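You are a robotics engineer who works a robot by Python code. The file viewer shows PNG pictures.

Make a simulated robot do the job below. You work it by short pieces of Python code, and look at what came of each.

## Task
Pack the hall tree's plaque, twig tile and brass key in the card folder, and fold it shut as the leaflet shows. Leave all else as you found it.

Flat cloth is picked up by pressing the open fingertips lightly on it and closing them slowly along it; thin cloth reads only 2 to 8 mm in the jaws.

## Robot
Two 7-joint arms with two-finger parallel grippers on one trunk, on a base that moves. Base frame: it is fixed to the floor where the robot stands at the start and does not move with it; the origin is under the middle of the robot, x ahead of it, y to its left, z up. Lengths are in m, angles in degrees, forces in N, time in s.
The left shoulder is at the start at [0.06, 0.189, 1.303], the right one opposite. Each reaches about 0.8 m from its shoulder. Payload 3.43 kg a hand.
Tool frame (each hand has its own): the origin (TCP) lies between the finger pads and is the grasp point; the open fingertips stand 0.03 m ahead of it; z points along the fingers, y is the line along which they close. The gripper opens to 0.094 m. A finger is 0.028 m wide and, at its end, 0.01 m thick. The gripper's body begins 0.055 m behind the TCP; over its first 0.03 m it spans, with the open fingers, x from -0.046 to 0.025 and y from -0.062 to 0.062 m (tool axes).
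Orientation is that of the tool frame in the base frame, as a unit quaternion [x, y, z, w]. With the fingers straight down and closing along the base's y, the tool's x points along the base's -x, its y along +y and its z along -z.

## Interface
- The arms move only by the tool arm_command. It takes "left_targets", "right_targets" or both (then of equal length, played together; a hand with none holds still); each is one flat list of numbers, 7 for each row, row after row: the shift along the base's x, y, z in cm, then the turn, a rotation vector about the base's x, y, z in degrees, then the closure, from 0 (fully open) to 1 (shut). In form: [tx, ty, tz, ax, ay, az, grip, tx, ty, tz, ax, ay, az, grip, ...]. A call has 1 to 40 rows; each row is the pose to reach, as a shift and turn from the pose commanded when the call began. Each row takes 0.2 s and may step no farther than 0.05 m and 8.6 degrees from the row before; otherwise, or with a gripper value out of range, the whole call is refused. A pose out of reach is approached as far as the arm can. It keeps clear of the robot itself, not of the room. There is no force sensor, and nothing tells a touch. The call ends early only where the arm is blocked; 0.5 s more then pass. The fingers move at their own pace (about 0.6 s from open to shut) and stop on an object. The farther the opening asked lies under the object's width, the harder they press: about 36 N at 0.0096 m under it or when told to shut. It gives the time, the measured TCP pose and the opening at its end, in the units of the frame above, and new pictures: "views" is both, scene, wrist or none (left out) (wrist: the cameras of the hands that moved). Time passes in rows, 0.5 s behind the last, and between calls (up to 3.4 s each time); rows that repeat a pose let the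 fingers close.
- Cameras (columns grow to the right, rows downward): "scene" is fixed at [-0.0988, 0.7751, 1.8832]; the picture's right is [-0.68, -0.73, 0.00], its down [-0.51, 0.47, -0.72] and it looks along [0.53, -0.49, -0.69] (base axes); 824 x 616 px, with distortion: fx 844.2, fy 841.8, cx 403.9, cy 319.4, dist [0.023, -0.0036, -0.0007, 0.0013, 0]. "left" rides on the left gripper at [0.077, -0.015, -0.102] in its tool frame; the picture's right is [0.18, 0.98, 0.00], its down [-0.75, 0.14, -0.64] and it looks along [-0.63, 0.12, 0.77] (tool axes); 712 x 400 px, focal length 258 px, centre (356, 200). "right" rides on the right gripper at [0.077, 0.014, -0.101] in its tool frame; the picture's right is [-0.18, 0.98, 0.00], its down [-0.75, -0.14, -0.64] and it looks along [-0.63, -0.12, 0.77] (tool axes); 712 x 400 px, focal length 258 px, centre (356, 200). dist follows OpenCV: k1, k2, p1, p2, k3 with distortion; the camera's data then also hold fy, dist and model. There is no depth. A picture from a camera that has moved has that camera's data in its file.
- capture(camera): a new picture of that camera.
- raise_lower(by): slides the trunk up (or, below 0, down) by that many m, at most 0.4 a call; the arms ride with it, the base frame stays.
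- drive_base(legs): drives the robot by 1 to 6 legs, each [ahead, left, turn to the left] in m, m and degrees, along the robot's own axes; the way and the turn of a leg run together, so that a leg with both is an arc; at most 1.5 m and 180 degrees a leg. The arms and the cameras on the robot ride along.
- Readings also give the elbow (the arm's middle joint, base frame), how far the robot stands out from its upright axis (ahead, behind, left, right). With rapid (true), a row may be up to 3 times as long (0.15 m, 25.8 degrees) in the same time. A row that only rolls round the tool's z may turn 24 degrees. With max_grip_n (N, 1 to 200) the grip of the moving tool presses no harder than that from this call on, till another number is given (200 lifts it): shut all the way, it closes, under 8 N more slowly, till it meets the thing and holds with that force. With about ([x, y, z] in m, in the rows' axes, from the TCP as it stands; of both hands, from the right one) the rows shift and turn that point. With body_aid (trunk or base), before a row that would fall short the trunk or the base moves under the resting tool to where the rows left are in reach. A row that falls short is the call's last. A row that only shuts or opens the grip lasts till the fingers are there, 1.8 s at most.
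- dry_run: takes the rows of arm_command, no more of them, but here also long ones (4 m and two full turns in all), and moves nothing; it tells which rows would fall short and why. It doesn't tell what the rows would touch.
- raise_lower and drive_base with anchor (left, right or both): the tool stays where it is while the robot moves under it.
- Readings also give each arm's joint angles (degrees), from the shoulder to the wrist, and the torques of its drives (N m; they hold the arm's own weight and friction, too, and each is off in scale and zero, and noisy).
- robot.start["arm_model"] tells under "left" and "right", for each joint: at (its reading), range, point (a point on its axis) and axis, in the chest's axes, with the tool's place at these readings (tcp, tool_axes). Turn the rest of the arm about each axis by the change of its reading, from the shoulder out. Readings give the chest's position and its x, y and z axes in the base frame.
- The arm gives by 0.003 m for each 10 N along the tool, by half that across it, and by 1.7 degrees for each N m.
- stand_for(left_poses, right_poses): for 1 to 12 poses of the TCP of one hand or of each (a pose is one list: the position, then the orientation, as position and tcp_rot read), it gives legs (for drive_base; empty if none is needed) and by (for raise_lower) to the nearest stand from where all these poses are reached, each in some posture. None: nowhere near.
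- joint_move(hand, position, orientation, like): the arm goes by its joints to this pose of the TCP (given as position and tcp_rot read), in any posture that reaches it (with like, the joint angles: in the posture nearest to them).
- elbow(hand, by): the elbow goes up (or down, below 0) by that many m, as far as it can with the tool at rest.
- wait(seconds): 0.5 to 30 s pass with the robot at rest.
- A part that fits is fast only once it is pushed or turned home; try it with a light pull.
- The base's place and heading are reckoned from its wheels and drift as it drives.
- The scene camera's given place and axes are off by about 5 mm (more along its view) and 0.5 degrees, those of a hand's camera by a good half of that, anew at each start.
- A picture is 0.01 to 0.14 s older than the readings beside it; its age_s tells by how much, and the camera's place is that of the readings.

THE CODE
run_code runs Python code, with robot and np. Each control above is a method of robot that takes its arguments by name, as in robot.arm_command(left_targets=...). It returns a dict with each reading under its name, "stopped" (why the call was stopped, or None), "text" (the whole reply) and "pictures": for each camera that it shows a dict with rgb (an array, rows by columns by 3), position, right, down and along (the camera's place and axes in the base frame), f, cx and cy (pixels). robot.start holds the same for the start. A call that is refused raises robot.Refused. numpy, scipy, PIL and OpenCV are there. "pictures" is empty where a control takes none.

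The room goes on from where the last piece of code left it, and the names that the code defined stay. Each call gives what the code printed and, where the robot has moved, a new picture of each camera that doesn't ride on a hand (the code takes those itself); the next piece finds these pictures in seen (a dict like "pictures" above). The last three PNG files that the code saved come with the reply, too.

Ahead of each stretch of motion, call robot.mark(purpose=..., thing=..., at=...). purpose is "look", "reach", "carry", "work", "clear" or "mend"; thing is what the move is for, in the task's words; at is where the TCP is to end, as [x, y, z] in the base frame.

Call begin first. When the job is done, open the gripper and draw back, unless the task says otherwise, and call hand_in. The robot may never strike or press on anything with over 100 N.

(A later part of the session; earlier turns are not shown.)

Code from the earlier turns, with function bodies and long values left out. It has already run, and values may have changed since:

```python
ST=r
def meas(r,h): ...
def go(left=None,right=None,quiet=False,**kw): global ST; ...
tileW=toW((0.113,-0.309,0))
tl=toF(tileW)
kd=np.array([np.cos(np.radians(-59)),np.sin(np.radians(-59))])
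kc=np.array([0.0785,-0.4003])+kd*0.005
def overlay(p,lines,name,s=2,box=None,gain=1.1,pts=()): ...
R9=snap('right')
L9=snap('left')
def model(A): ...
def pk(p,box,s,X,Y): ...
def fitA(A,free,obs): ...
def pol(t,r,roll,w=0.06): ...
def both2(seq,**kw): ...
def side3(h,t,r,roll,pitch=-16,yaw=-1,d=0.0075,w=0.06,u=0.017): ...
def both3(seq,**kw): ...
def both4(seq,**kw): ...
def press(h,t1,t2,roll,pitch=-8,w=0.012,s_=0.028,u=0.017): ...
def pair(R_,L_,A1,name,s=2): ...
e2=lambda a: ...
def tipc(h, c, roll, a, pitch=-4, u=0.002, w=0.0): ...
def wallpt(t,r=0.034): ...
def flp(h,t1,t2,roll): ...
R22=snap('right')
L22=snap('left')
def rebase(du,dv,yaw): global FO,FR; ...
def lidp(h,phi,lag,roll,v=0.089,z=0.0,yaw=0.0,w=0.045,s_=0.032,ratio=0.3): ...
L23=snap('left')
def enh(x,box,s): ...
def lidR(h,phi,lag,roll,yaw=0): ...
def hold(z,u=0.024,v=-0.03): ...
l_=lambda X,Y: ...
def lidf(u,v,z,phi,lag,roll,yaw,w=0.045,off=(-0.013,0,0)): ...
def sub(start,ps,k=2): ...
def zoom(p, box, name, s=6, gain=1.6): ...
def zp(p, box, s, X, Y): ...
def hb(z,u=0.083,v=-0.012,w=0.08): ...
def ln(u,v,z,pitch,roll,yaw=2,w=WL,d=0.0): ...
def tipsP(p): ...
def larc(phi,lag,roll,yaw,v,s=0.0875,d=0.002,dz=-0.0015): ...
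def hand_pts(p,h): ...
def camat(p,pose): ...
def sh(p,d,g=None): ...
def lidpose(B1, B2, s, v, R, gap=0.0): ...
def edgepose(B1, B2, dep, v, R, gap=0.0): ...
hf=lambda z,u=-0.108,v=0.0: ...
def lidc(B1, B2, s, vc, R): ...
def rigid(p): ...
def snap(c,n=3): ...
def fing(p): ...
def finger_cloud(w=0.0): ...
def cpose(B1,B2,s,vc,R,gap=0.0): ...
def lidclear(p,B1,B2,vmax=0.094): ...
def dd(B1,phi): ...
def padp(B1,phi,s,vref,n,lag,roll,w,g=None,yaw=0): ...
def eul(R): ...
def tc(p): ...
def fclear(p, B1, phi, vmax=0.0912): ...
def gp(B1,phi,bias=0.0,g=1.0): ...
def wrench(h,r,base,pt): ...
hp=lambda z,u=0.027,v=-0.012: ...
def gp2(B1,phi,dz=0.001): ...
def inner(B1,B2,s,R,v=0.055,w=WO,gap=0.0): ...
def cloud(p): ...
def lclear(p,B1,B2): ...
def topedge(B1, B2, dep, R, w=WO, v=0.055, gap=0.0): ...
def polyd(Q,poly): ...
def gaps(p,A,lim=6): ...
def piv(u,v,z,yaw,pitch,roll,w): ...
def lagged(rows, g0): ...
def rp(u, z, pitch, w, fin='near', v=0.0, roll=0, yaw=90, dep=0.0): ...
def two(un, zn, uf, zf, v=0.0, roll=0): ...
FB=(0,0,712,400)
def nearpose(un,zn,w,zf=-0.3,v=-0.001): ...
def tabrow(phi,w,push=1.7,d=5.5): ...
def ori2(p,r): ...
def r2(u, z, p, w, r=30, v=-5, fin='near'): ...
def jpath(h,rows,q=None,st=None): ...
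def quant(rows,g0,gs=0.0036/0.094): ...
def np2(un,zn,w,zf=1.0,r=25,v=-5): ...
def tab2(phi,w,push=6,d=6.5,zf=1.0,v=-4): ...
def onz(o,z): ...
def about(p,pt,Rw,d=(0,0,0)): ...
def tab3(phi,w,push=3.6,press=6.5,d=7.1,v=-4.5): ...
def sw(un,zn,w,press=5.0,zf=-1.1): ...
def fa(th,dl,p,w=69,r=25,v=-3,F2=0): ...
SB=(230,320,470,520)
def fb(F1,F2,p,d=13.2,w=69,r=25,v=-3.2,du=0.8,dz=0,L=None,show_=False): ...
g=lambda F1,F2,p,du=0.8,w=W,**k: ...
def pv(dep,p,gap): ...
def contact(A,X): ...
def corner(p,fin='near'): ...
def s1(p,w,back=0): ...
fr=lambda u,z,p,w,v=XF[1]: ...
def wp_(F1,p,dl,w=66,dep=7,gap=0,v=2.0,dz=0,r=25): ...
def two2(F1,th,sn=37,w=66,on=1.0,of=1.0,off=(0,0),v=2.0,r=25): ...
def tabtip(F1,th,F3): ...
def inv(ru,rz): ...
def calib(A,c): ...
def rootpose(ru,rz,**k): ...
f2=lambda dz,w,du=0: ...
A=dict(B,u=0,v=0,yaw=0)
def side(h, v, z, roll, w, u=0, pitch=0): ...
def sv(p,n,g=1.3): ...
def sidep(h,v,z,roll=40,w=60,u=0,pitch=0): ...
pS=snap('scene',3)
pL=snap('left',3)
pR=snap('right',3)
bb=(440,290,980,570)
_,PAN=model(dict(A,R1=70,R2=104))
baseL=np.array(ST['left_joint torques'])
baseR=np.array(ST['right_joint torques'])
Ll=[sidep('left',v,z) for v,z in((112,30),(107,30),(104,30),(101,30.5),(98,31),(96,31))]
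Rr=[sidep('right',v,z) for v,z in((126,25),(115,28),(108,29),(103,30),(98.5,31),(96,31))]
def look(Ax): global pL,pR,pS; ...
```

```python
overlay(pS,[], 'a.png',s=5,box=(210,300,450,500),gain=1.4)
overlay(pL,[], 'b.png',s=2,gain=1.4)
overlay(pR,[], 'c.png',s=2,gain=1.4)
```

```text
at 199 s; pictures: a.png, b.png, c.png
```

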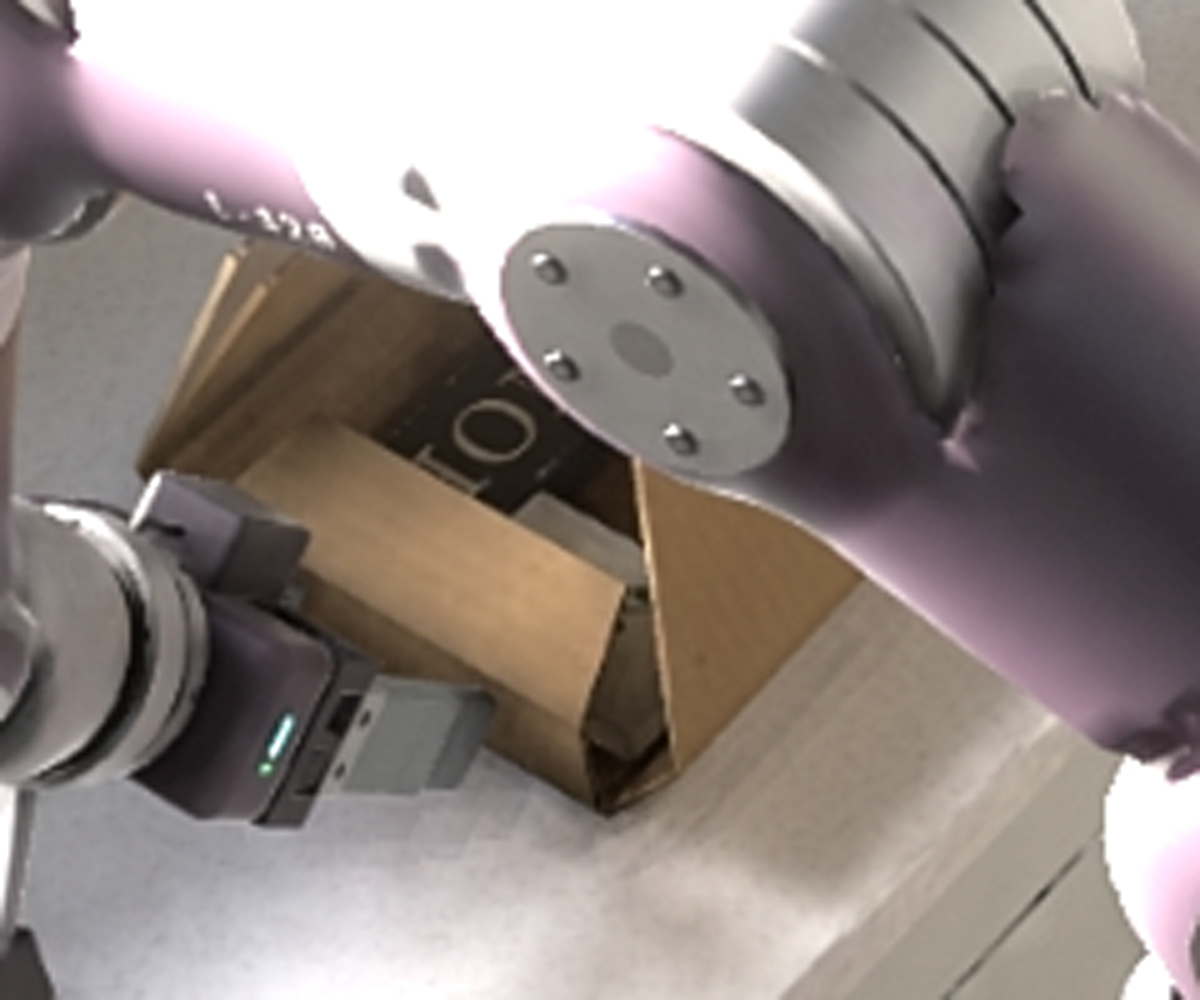

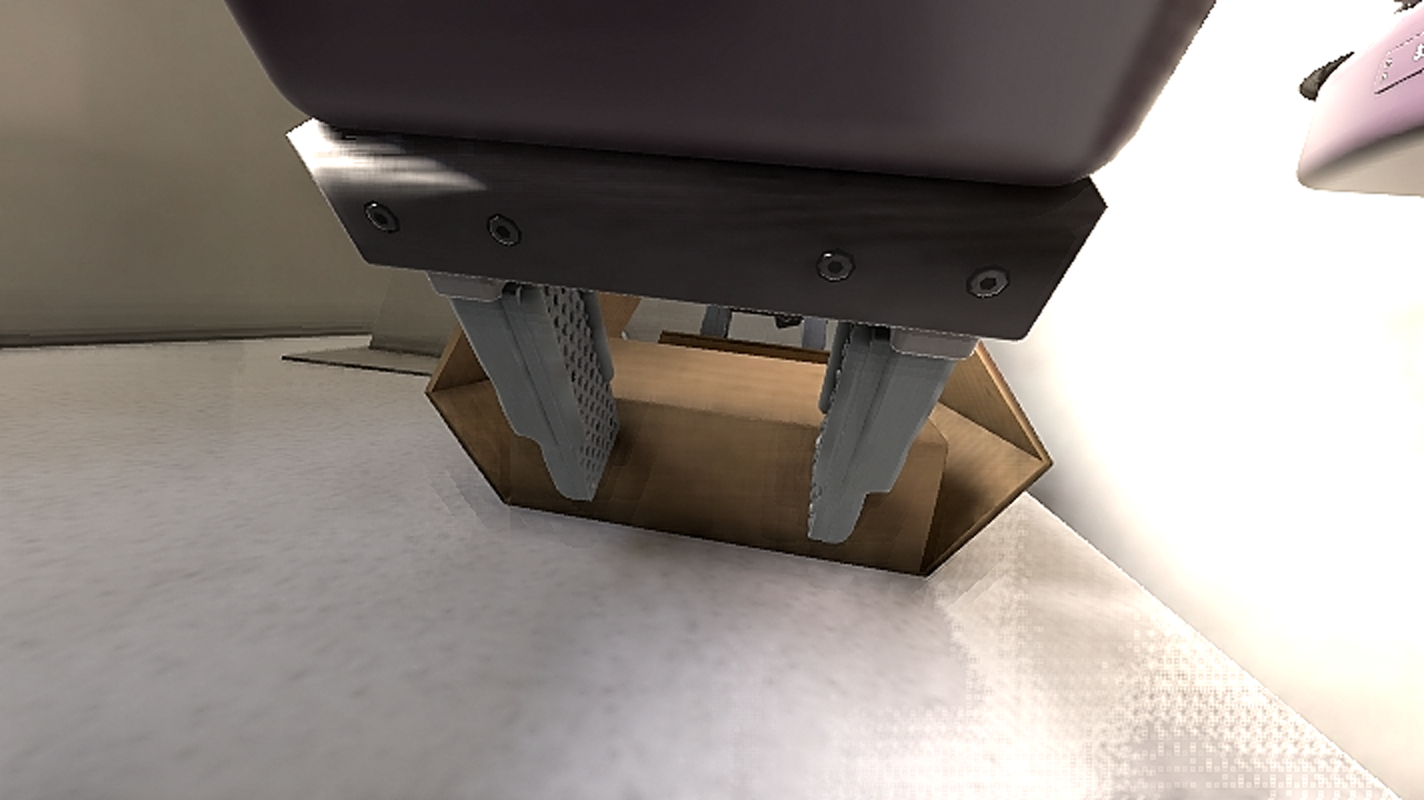

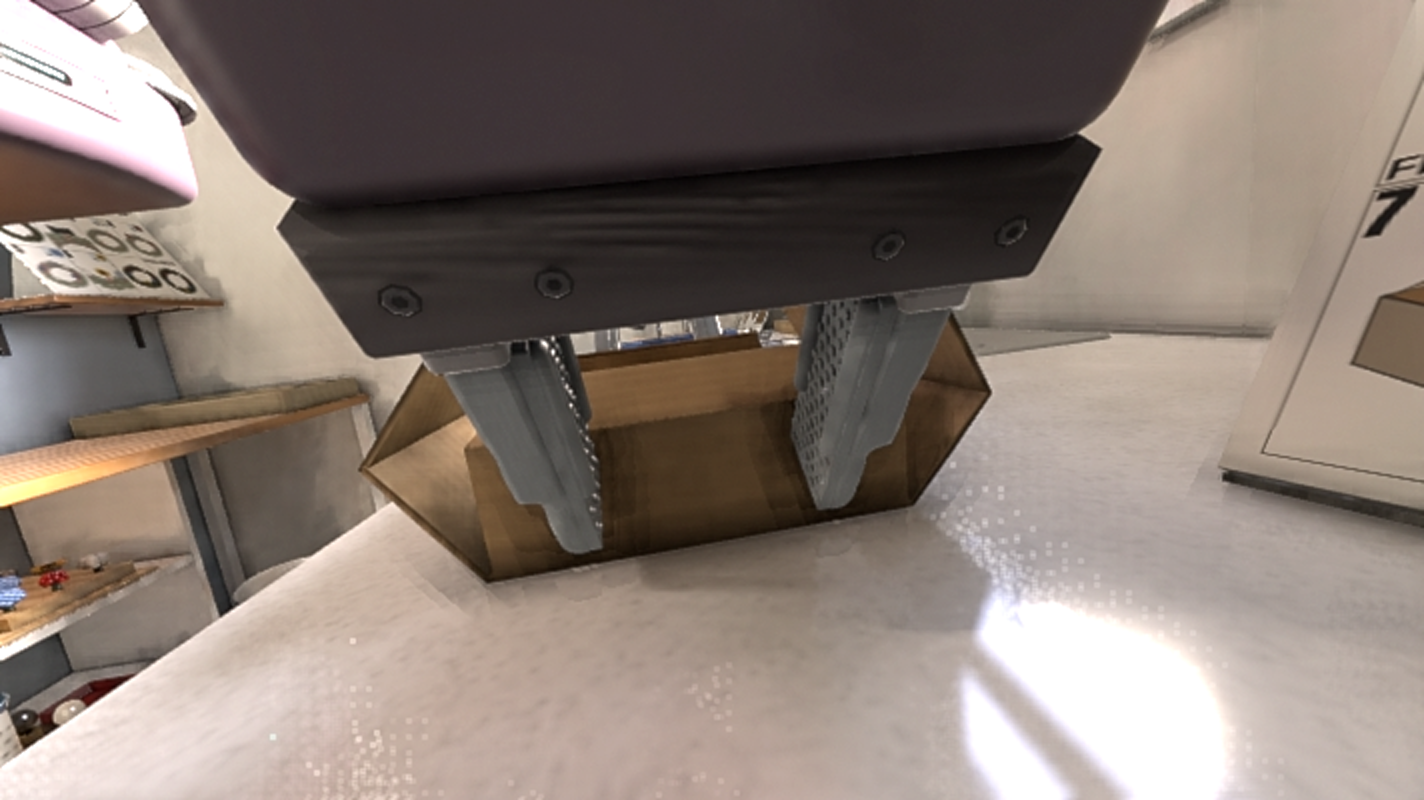

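```python
pS=snap('scene',3); pL=snap('left',3); pR=snap('right',3)
obs=[('B0l',pk(pL,FB,2,507,503)),('B1l',pk(pL,FB,2,428,391)),('F0l',pk(pL,FB,2,927,573)),('F1l',pk(pL,FB,2,1051,463)),
('F0r',pk(pR,FB,2,490,580)),('F1r',pk(pR,FB,2,361,468)),('B0r',pk(pR,FB,2,913,505)),('B1r',pk(pR,FB,2,989,392)),
('L1f',pk(pL,FB,2,947,448)),('R1f',pk(pR,FB,2,467,452)),
('L2f',pk(pS,(210,300,450,500),5,625,585)),('L2b',pk(pS,(210,300,450,500),5,328,418)),('L1f',pk(pS,(210,300,450,500),5,580,735)),('F0l',pk(pS,(210,300,450,500),5,606,812)),('F1l',pk(pS,(210,300,450,500),5,678,768)),('B1l',pk(pS,(210,300,450,500),5,140,468))]
A=fitA(dict(A,L1=85,R1=85,L2=75,R2=75,B1=52,B2=65,F1=50,F2=70,F3=50),['u','v','yaw','L1','L2','R1','B1','F1'],obs)
_,PAN=model(A)
overlay(pS,PAN, 'a.png',s=5,box=(210,300,450,500),gain=1.4)
overlay(pL,PAN, 'b.png',s=2,gain=1.4)
overlay(pR,PAN, 'c.png',s=2,gain=1.4)
```

```text
{'u': 0.8, 'v': 0.3, 'yaw': 0.3, 'L1': 85.7, 'L2': 75.3, 'R1': 87.5, 'B1': 49.6, 'F1': 55.9} res [ 0.6  1.1 -0.5  0.2  0.3 -0.2  0.4  0.2  0.7 -0.7 -0.8 -1.  -0.2  0.3
 -0.  -0.4 -0.9  0.7  0.2  0.3  0.9  1.1 -1.6 -0.4  0.3 -1.2  0.   0.9
 -0.1  1.2 -1.1  0.4]
at 199 s; pictures: a.png, b.png, c.png
```

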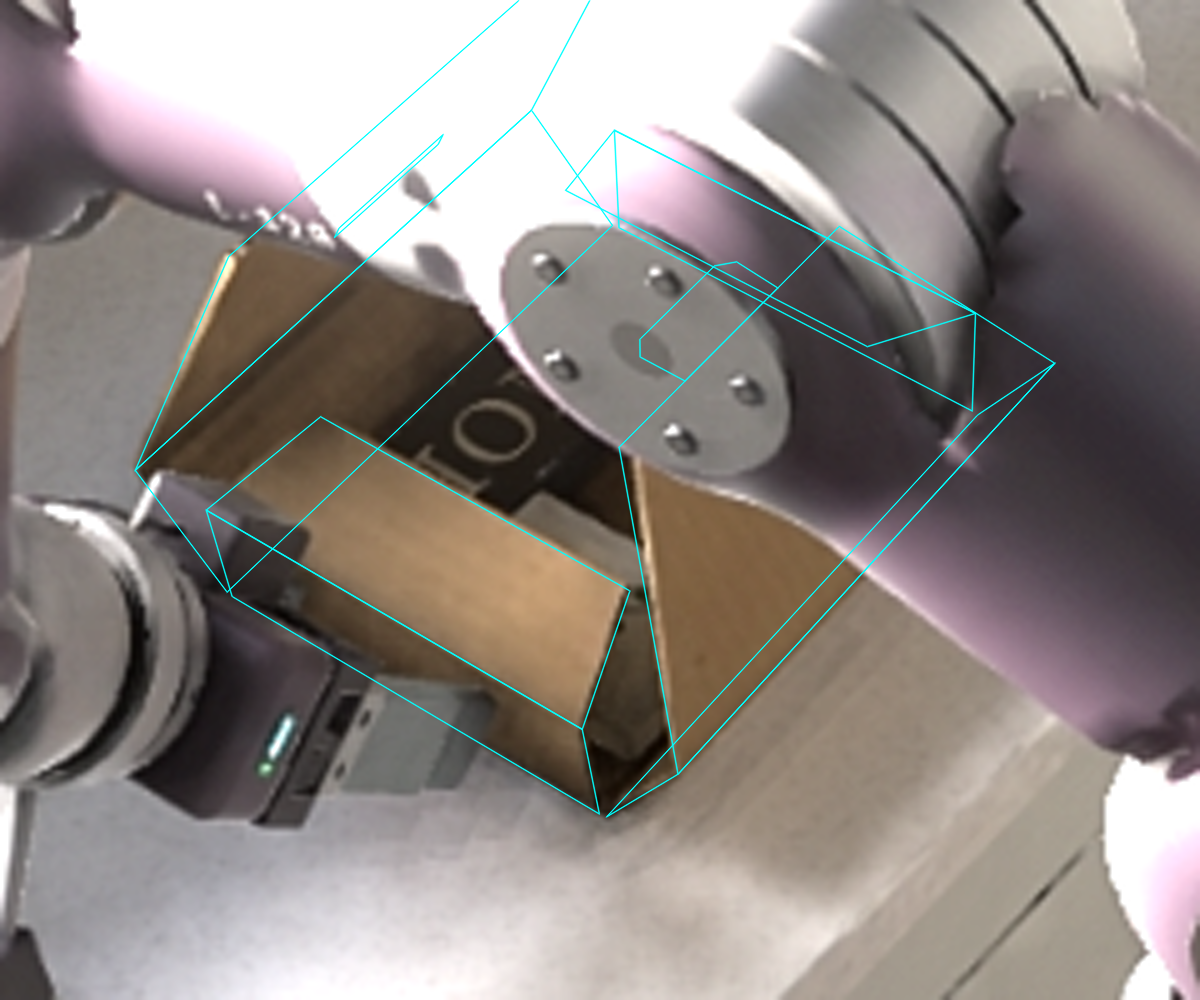

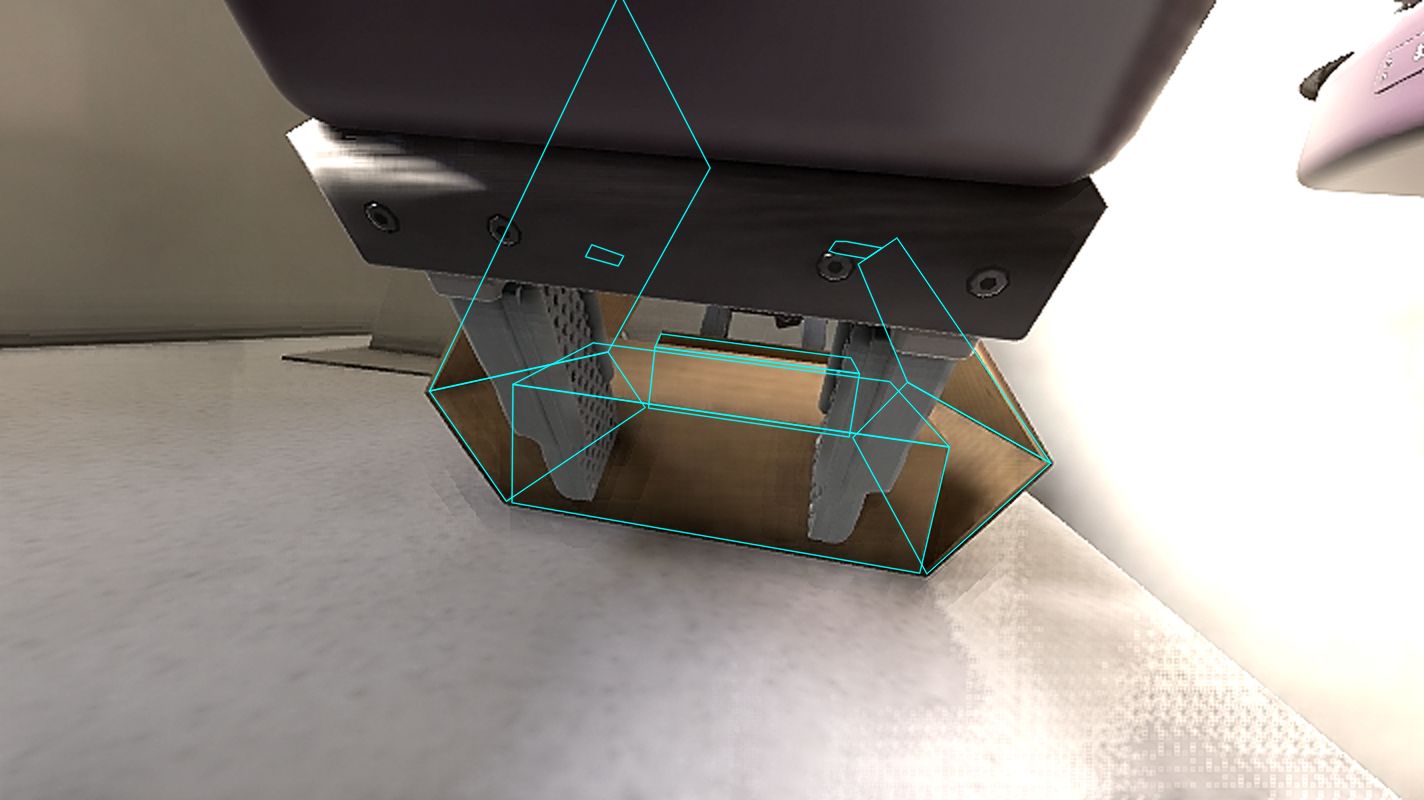

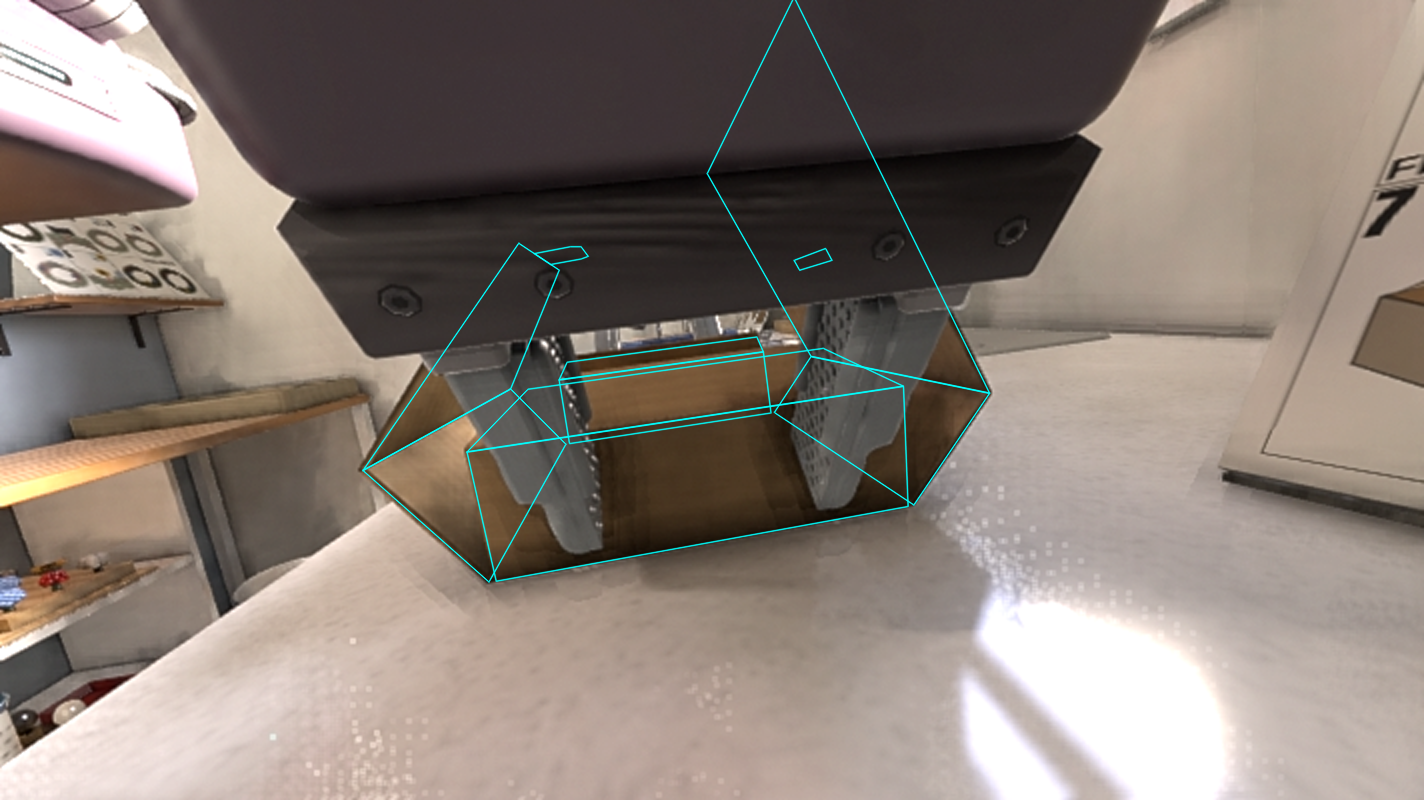

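```python
print(tileW,tl,kd,kc)
sv(L9,'a.png'); sv(R9,'b.png'); sv(L23,'c.png')
```

```text
[0.71169243 0.02782483 0.91090744] [ 0.11135442 -0.30447935 -0.00179256] [ 0.51503807 -0.8571673 ] [ 0.08107519 -0.40458584]
at 199 s; pictures: a.png, b.png, c.png
```

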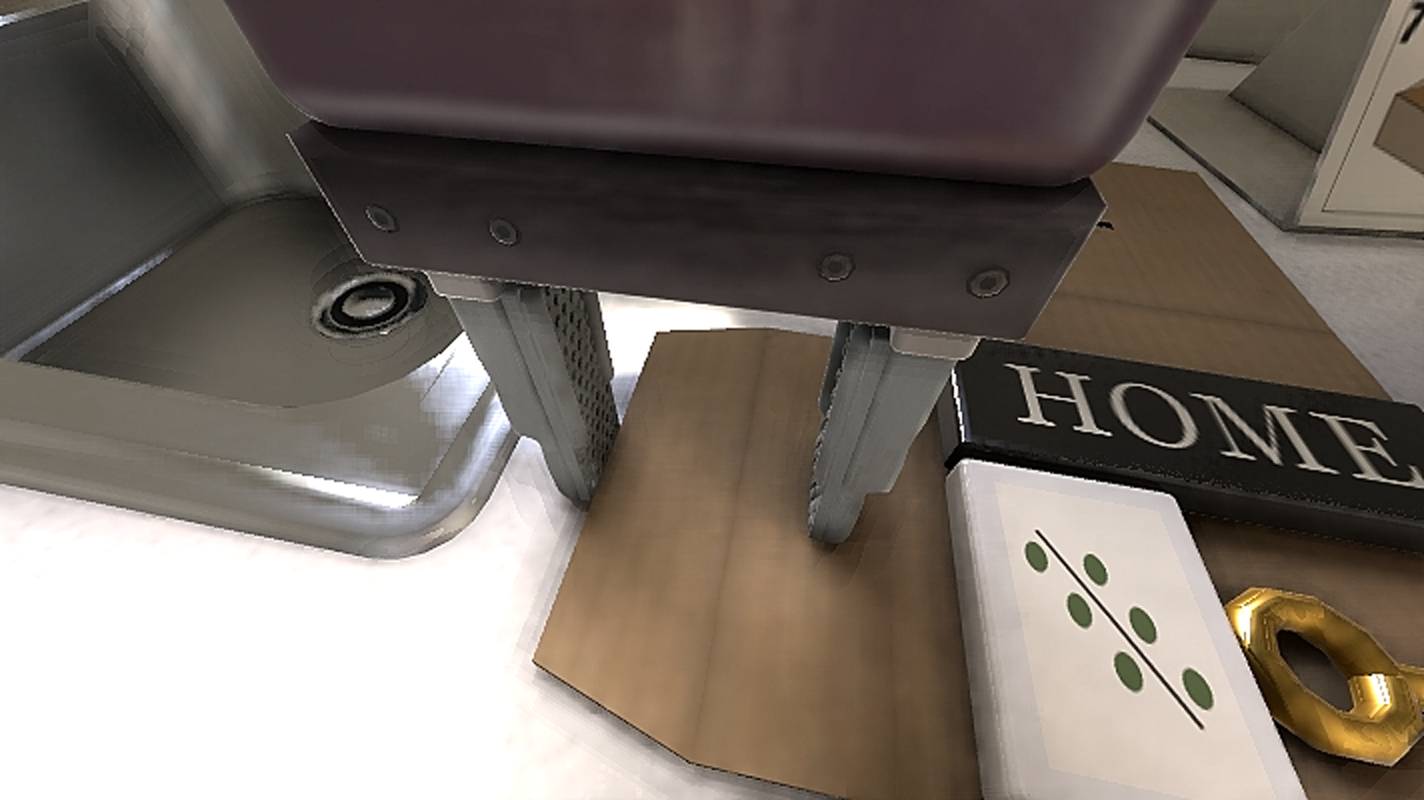

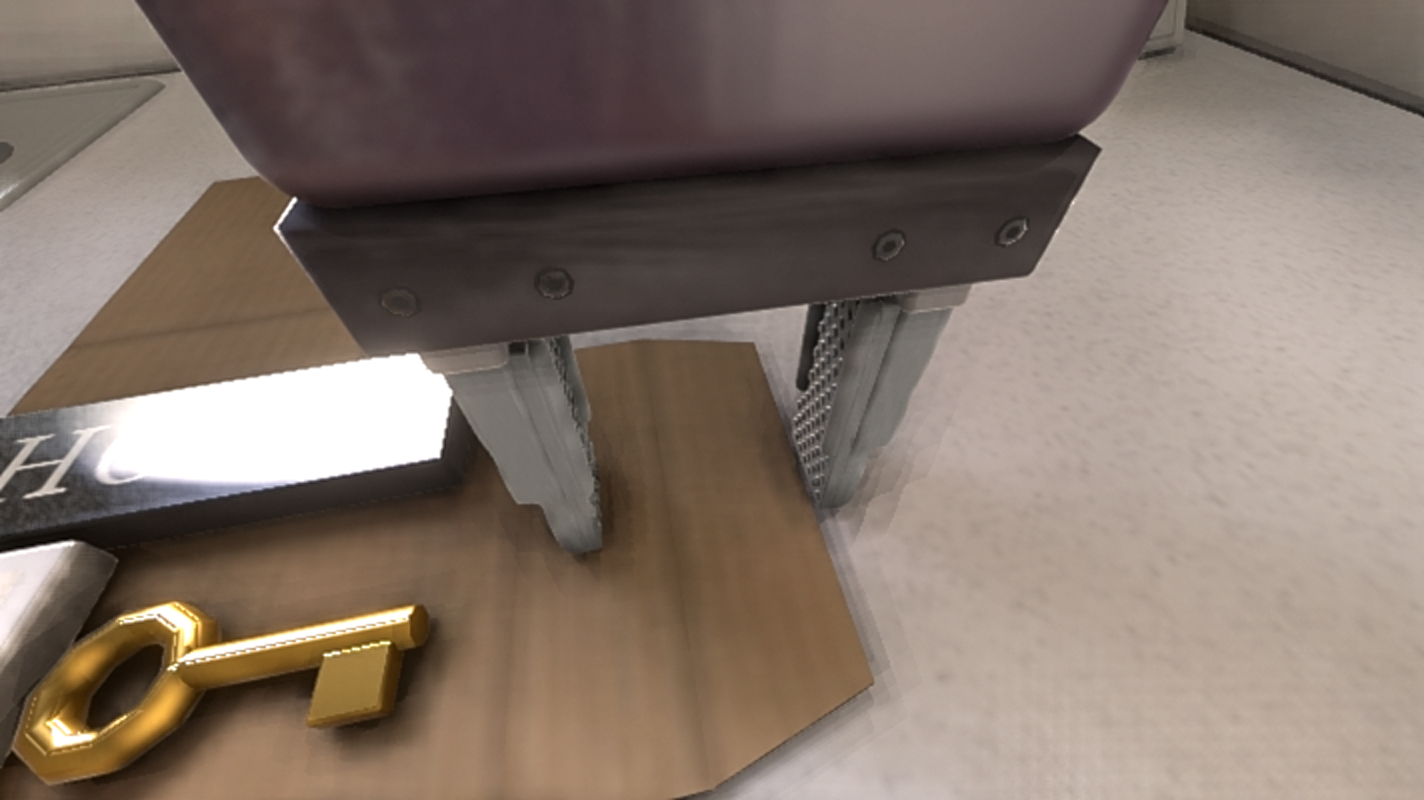

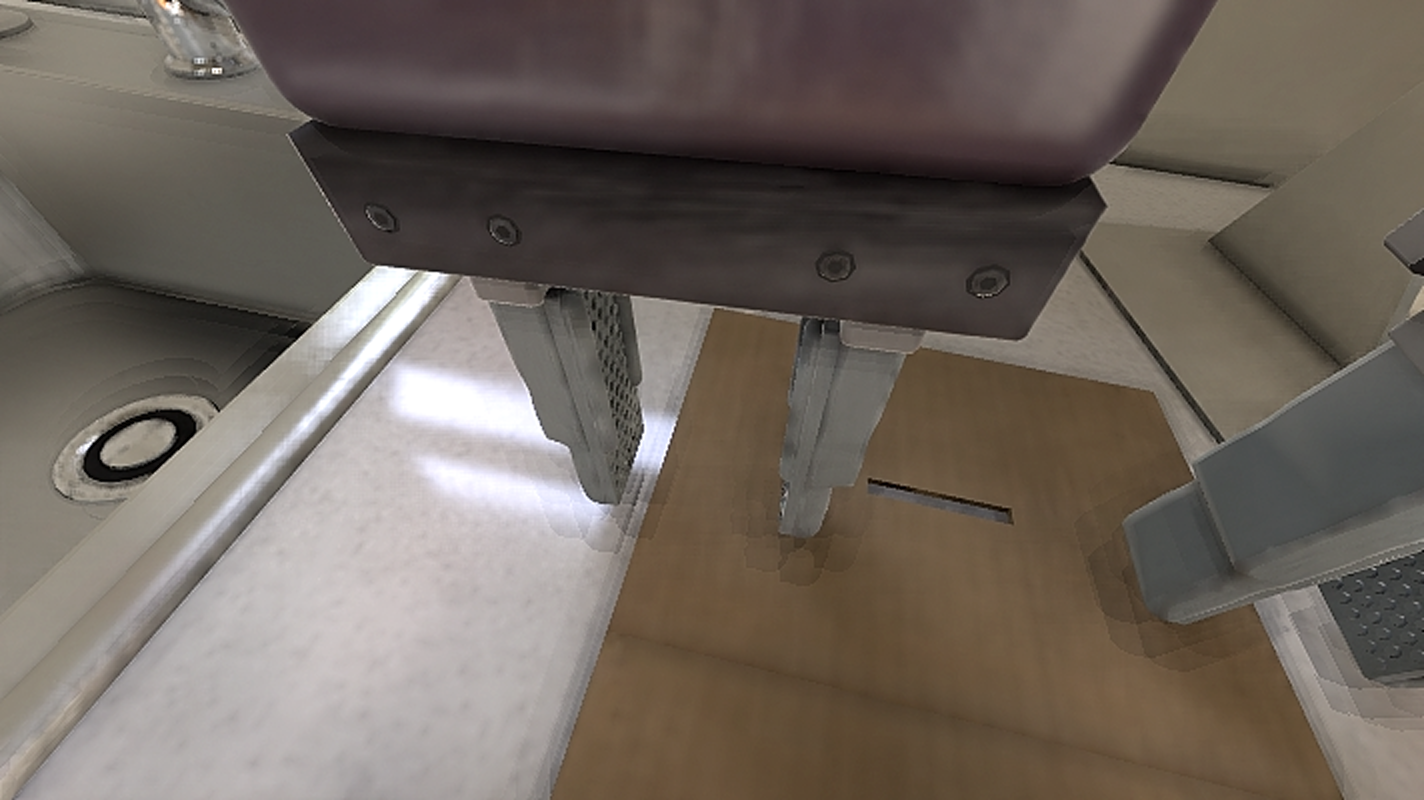

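```python
for z in (0.012,0.015,0.018):
    print('z',z)
    print(' plaque FL top',onz(pk(L9,FB,2,965,443),z),'BL',onz(pk(L9,FB,2,955,365),z),' FR top',onz(pk(R9,FB,2,440,458),z))
    print(' tile BL',onz(pk(L9,FB,2,960,460),z),'BR',onz(pk(L9,FB,2,1172,494),z),onz(pk(R9,FB,2,75,541),z))
    print(' L22 tile',[onz(pk(L22,FB,2,*x),z) for x in((857,497),(848,778),(635,733))],'R22',[onz(pk(R22,FB,2,*x),z) for x in((462,540),(322,580))])
    print(' L22 plaque',[onz(pk(L22,FB,2,*x),z) for x in((1066,447),(1085,545),(770,360),(760,455))],'R22',[onz(pk(R22,FB,2,*x),z) for x in((352,455),(330,545))])
print('bottom: plaque FL',onz(pk(L9,FB,2,946,466),0),'FR',onz(pk(R9,FB,2,462,483),0),'key tip',onz(pk(R9,FB,2,425,625),0.004),'crease',onz(pk(R9,FB,2,505,700),0),onz(pk(L9,FB,2,900,700),0))
```

```text
z 0.012
 plaque FL top [ 2.6 93.1] BL [34.3 90.6]  FR top [ -4.7 -53.8]
 tile BL [-3.7 95.7] BR [-5.8 38.5] [-5.2 39.6]
 L22 tile [array([-2.8, 40.4]), array([-82.3,  45.9]), array([-80. , 102.1])] R22 [array([-3.9, 38.3]), array([-0.3, 93.5])]
 L22 plaque [array([ 42.3, -55.8]), array([ -0.9, -50.7]), array([47.5, 75.3]), array([ 4.6, 76.2])] R22 [array([52.6, 91.8]), array([13. , 93.3])]
z 0.015
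 plaque FL top [ 0.2 94.8] BL [31.2 92.3]  FR top [ -7.2 -55.3]
 tile BL [-5.9 97.3] BR [-8.  41.6] [-7.6 35.7]
 L22 tile [array([-4.4, 41.9]), array([-82.3,  47.4]), array([-80. , 102.4])] R22 [array([-5.7, 36.1]), array([-2.2, 90.2])]
 L22 plaque [array([ 39.8, -52.3]), array([ -2.6, -47.3]), array([44.9, 76.2]), array([ 2.9, 77. ])] R22 [array([49.7, 88.5]), array([10.8, 90. ])]
z 0.018
 plaque FL top [-2.1 96.5] BL [28.1 94.1]  FR top [ -9.7 -56.8]
 tile BL [-8.1 98.9] BR [-10.1  44.6] [-10.1  31.9]
 L22 tile [array([-6. , 43.5]), array([-82.4,  48.9]), array([-80.1, 102.8])] R22 [array([-7.5, 33.9]), array([-4. , 86.9])]
 L22 plaque [array([ 37.3, -48.9]), array([ -4.2, -43.9]), array([42.3, 77. ]), array([ 1.1, 77.9])] R22 [array([46.8, 85.3]), array([ 8.7, 86.7])]
bottom: plaque FL [ 2.1 93.9] FR [ -6.3 -55.2] key tip [-48.7 -50.5] crease [-69.3 -68.4] [-64.3 114.9]
at 199 s; pictures: none, as the robot has not moved
```

```python
import linecache
ks=[k for k in linecache.cache if k.startswith('<')]
print(len(ks),ks[-3:])
src_=[(k,''.join(linecache.cache[k][2])) for k in ks if len(linecache.cache[k])>2]
mv=[(k,s) for k,s in src_ if 'robot.mark' in s]
print(len(mv))
for k,s in mv[-17:-7]: print('#####',k); print('\n'.join(l for l in s.split('\n') if not any(w in l for w in('overlay(','zoom(','snap('))))
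```

```text
0 []
0
at 199 s; pictures: none, as the robot has not moved
```

```python
ks=list(linecache.cache)
src_=[(k,''.join(linecache.cache[k][2])) for k in ks if k.startswith('code')]
mv=[(k,s) for k,s in src_ if 'robot.mark(' in s and 'linecache' not in s]
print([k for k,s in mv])
def pr_(s): print('\n'.join(l[:330] for l in s.split('\n') if not any(w in l for w in('overlay(','zoom(','snap(','save('))))
for k,s in mv[-17:-6]: print('#####',k); pr_(s)
```

```text
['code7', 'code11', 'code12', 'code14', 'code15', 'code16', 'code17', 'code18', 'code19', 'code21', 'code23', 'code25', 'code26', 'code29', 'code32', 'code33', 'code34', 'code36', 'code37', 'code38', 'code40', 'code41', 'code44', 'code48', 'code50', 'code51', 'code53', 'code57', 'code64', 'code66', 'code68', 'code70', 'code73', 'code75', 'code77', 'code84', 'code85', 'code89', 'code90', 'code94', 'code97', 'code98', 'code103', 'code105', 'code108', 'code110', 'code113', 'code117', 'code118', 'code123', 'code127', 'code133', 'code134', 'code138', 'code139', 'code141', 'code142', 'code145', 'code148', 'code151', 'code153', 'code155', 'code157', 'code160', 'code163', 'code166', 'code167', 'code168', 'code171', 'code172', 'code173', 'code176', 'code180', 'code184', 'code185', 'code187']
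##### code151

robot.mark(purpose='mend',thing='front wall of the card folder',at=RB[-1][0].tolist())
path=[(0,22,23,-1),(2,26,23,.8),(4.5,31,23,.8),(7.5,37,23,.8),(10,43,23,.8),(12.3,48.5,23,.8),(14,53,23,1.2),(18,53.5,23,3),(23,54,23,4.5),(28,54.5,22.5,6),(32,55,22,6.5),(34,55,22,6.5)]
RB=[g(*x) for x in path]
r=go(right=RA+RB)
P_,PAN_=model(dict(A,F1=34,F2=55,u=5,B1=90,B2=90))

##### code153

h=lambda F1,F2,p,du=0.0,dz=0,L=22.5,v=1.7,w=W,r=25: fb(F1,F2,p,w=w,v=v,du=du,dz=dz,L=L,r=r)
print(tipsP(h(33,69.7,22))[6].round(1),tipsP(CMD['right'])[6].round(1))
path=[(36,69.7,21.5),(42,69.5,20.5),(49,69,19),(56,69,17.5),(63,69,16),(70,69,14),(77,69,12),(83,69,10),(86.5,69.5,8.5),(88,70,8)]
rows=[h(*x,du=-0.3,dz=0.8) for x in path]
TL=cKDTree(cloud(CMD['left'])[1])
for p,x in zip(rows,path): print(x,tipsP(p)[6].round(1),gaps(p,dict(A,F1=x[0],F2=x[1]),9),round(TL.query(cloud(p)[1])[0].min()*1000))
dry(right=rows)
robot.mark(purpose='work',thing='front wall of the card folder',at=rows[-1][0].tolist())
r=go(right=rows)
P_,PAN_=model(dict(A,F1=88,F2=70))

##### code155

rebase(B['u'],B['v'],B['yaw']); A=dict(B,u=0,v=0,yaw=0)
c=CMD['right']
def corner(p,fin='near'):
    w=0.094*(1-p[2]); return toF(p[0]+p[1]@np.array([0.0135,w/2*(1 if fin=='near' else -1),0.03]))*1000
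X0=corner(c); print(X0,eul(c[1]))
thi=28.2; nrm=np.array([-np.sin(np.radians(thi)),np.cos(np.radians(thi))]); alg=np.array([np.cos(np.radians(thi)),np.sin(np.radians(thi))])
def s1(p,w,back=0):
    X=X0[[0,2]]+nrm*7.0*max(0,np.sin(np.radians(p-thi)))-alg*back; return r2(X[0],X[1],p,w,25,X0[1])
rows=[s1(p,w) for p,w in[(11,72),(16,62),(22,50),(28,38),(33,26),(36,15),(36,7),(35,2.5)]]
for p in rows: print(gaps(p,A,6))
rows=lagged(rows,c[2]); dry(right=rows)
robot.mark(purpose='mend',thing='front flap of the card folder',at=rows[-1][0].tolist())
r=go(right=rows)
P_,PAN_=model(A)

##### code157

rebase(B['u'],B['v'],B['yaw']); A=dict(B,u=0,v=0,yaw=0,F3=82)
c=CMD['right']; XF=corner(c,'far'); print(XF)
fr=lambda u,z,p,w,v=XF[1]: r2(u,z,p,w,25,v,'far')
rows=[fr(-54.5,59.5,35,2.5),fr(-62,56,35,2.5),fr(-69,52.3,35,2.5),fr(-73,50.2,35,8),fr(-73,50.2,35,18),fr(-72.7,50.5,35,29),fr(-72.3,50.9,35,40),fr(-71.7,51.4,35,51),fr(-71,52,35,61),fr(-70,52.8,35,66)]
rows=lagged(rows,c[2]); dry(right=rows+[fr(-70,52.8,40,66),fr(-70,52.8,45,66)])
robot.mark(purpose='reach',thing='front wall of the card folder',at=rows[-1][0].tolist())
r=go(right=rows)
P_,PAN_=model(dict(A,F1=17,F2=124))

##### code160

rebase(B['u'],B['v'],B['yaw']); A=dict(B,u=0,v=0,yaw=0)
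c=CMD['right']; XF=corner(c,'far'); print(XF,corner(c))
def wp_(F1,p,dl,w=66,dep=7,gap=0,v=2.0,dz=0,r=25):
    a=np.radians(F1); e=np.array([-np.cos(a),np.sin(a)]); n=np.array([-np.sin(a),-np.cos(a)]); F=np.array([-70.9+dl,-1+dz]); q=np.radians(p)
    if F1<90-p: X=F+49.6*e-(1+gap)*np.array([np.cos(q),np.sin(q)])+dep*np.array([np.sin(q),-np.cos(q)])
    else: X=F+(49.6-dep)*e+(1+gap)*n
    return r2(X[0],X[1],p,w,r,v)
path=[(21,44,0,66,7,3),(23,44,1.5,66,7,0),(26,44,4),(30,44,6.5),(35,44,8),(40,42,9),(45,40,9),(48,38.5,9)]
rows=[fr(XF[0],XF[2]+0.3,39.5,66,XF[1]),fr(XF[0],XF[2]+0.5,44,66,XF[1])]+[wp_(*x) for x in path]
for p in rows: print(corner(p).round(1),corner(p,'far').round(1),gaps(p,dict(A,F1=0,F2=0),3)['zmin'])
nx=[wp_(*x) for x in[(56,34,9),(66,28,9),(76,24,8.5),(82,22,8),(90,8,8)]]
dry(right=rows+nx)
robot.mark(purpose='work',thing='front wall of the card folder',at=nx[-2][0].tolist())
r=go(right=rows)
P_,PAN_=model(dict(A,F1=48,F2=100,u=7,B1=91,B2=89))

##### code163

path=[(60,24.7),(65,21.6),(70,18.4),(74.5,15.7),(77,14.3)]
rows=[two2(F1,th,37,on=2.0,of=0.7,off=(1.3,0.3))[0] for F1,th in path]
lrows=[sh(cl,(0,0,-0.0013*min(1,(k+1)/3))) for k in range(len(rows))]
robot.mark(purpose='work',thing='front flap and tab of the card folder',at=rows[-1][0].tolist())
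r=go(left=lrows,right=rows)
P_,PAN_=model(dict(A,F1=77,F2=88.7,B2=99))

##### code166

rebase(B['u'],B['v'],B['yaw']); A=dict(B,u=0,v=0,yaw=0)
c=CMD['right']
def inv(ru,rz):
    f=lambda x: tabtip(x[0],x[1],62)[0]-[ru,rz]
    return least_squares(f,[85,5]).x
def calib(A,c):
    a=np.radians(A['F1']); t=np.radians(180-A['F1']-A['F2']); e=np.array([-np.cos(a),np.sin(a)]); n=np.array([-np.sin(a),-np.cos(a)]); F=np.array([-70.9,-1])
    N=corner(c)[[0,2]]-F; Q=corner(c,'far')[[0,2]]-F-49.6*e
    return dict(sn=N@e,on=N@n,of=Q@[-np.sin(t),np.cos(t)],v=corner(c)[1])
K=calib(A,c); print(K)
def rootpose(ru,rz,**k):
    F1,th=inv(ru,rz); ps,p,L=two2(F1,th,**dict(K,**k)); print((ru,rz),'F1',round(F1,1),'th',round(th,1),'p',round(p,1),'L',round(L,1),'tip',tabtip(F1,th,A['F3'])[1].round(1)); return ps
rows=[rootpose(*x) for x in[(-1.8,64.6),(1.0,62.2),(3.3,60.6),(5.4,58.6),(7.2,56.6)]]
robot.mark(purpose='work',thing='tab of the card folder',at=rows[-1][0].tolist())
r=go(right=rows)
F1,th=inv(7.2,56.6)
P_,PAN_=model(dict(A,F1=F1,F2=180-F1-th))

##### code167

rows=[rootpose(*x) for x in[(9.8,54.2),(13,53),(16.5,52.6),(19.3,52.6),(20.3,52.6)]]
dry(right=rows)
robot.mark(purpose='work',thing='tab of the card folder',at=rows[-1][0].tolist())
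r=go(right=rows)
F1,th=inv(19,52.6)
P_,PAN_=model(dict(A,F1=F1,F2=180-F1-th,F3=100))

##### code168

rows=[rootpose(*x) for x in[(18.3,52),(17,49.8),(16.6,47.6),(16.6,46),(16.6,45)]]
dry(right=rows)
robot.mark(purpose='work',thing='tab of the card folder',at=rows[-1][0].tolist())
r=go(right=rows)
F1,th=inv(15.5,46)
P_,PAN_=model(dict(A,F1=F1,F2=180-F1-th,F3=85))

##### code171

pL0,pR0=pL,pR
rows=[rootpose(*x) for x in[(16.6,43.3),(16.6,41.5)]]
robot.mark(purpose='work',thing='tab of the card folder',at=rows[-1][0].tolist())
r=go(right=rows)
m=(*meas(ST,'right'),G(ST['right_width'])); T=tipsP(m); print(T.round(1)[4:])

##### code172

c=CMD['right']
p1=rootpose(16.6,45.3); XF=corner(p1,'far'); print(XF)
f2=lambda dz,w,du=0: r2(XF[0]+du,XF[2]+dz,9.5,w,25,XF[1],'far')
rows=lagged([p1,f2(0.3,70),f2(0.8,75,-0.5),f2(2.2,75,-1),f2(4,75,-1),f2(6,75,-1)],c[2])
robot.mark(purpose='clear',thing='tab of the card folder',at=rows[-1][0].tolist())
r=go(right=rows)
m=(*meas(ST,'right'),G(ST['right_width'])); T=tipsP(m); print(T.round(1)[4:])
at 199 s; pictures: none, as the robot has not moved
```

```python
for k,s in src_:
    if 'def piv' in s: print('#####',k); pr_(s)
for k,s in mv[-36:-28]: print('#####',k); pr_(s)
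```

```text
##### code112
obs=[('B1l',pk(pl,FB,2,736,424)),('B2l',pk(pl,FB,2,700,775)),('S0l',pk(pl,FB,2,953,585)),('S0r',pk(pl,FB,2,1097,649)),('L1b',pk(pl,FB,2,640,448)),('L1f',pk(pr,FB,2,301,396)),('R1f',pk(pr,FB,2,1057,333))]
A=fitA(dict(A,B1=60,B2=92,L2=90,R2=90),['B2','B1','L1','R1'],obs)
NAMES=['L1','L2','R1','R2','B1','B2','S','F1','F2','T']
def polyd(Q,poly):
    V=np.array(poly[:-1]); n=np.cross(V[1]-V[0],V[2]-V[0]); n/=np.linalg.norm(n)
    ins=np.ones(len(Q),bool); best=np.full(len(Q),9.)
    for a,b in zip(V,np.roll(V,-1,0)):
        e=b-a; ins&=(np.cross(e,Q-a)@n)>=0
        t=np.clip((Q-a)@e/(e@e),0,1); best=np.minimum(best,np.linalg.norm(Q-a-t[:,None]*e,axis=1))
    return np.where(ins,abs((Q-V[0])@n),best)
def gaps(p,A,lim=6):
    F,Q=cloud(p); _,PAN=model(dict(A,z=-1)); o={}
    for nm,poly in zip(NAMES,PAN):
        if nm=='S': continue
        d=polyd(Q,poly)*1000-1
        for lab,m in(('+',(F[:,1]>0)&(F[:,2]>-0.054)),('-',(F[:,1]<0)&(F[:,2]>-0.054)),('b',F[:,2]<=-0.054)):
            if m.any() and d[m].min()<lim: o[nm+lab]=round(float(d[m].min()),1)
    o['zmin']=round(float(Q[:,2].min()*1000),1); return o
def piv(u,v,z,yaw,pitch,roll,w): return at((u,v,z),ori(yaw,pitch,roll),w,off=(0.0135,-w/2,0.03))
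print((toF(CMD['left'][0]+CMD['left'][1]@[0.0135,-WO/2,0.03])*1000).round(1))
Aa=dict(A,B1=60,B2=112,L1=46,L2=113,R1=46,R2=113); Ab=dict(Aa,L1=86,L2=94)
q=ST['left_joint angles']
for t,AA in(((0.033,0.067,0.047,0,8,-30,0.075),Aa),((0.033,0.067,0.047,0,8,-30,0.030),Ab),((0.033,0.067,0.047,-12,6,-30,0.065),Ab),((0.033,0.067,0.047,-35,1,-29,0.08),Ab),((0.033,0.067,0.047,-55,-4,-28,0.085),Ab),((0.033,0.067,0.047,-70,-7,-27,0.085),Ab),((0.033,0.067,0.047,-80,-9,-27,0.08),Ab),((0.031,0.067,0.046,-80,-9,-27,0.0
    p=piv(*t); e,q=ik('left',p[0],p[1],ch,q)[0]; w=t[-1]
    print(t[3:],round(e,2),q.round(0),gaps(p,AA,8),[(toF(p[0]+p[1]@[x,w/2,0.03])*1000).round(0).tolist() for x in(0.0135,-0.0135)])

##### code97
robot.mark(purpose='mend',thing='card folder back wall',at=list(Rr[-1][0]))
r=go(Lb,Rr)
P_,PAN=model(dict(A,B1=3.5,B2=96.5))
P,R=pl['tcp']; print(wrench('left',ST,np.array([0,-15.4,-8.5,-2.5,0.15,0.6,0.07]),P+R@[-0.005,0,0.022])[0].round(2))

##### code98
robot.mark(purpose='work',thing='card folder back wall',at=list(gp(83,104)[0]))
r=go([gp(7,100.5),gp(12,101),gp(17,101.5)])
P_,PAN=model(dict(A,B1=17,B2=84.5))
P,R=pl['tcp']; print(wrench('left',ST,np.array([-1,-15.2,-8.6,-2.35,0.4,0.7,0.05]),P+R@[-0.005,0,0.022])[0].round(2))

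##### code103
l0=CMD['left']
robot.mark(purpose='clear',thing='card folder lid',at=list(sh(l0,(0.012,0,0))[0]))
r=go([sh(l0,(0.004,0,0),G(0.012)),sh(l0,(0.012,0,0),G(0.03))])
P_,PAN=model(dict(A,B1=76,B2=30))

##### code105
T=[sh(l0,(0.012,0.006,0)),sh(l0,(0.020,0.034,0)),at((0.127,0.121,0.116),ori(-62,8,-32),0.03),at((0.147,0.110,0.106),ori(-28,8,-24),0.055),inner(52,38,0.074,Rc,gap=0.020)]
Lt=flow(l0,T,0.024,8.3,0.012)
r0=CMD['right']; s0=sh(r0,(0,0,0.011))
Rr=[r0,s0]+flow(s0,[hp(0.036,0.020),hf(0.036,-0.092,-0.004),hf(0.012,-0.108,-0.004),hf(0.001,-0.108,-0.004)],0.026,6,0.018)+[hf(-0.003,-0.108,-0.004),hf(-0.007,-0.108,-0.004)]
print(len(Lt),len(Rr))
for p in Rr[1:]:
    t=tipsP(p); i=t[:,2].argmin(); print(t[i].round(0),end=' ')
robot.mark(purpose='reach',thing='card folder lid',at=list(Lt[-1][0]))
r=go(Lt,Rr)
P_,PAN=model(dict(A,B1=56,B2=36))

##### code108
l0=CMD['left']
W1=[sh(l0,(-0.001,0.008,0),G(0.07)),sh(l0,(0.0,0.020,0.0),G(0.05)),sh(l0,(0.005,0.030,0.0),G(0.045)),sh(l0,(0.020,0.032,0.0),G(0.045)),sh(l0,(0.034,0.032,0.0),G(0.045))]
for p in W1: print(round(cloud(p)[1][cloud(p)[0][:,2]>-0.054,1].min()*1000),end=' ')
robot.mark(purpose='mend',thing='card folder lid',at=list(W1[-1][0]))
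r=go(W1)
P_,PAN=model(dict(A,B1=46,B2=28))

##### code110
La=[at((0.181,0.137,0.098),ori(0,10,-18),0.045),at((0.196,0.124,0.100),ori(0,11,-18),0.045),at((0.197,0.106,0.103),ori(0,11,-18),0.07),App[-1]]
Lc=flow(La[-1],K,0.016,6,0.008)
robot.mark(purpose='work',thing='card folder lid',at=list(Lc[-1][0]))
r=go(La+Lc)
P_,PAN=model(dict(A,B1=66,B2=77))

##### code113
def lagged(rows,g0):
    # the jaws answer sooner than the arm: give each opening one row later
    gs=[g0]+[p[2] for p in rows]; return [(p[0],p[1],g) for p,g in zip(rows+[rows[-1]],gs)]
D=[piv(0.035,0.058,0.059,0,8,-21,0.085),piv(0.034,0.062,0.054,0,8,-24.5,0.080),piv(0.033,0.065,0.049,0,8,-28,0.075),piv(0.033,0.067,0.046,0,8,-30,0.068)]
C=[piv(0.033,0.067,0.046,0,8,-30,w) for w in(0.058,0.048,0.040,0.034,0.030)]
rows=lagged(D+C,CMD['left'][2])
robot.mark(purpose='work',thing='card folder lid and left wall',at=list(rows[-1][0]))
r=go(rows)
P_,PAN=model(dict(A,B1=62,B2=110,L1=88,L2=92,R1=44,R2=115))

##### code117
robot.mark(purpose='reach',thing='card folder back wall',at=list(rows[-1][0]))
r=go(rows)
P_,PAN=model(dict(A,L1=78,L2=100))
at 199 s; pictures: none, as the robot has not moved
```

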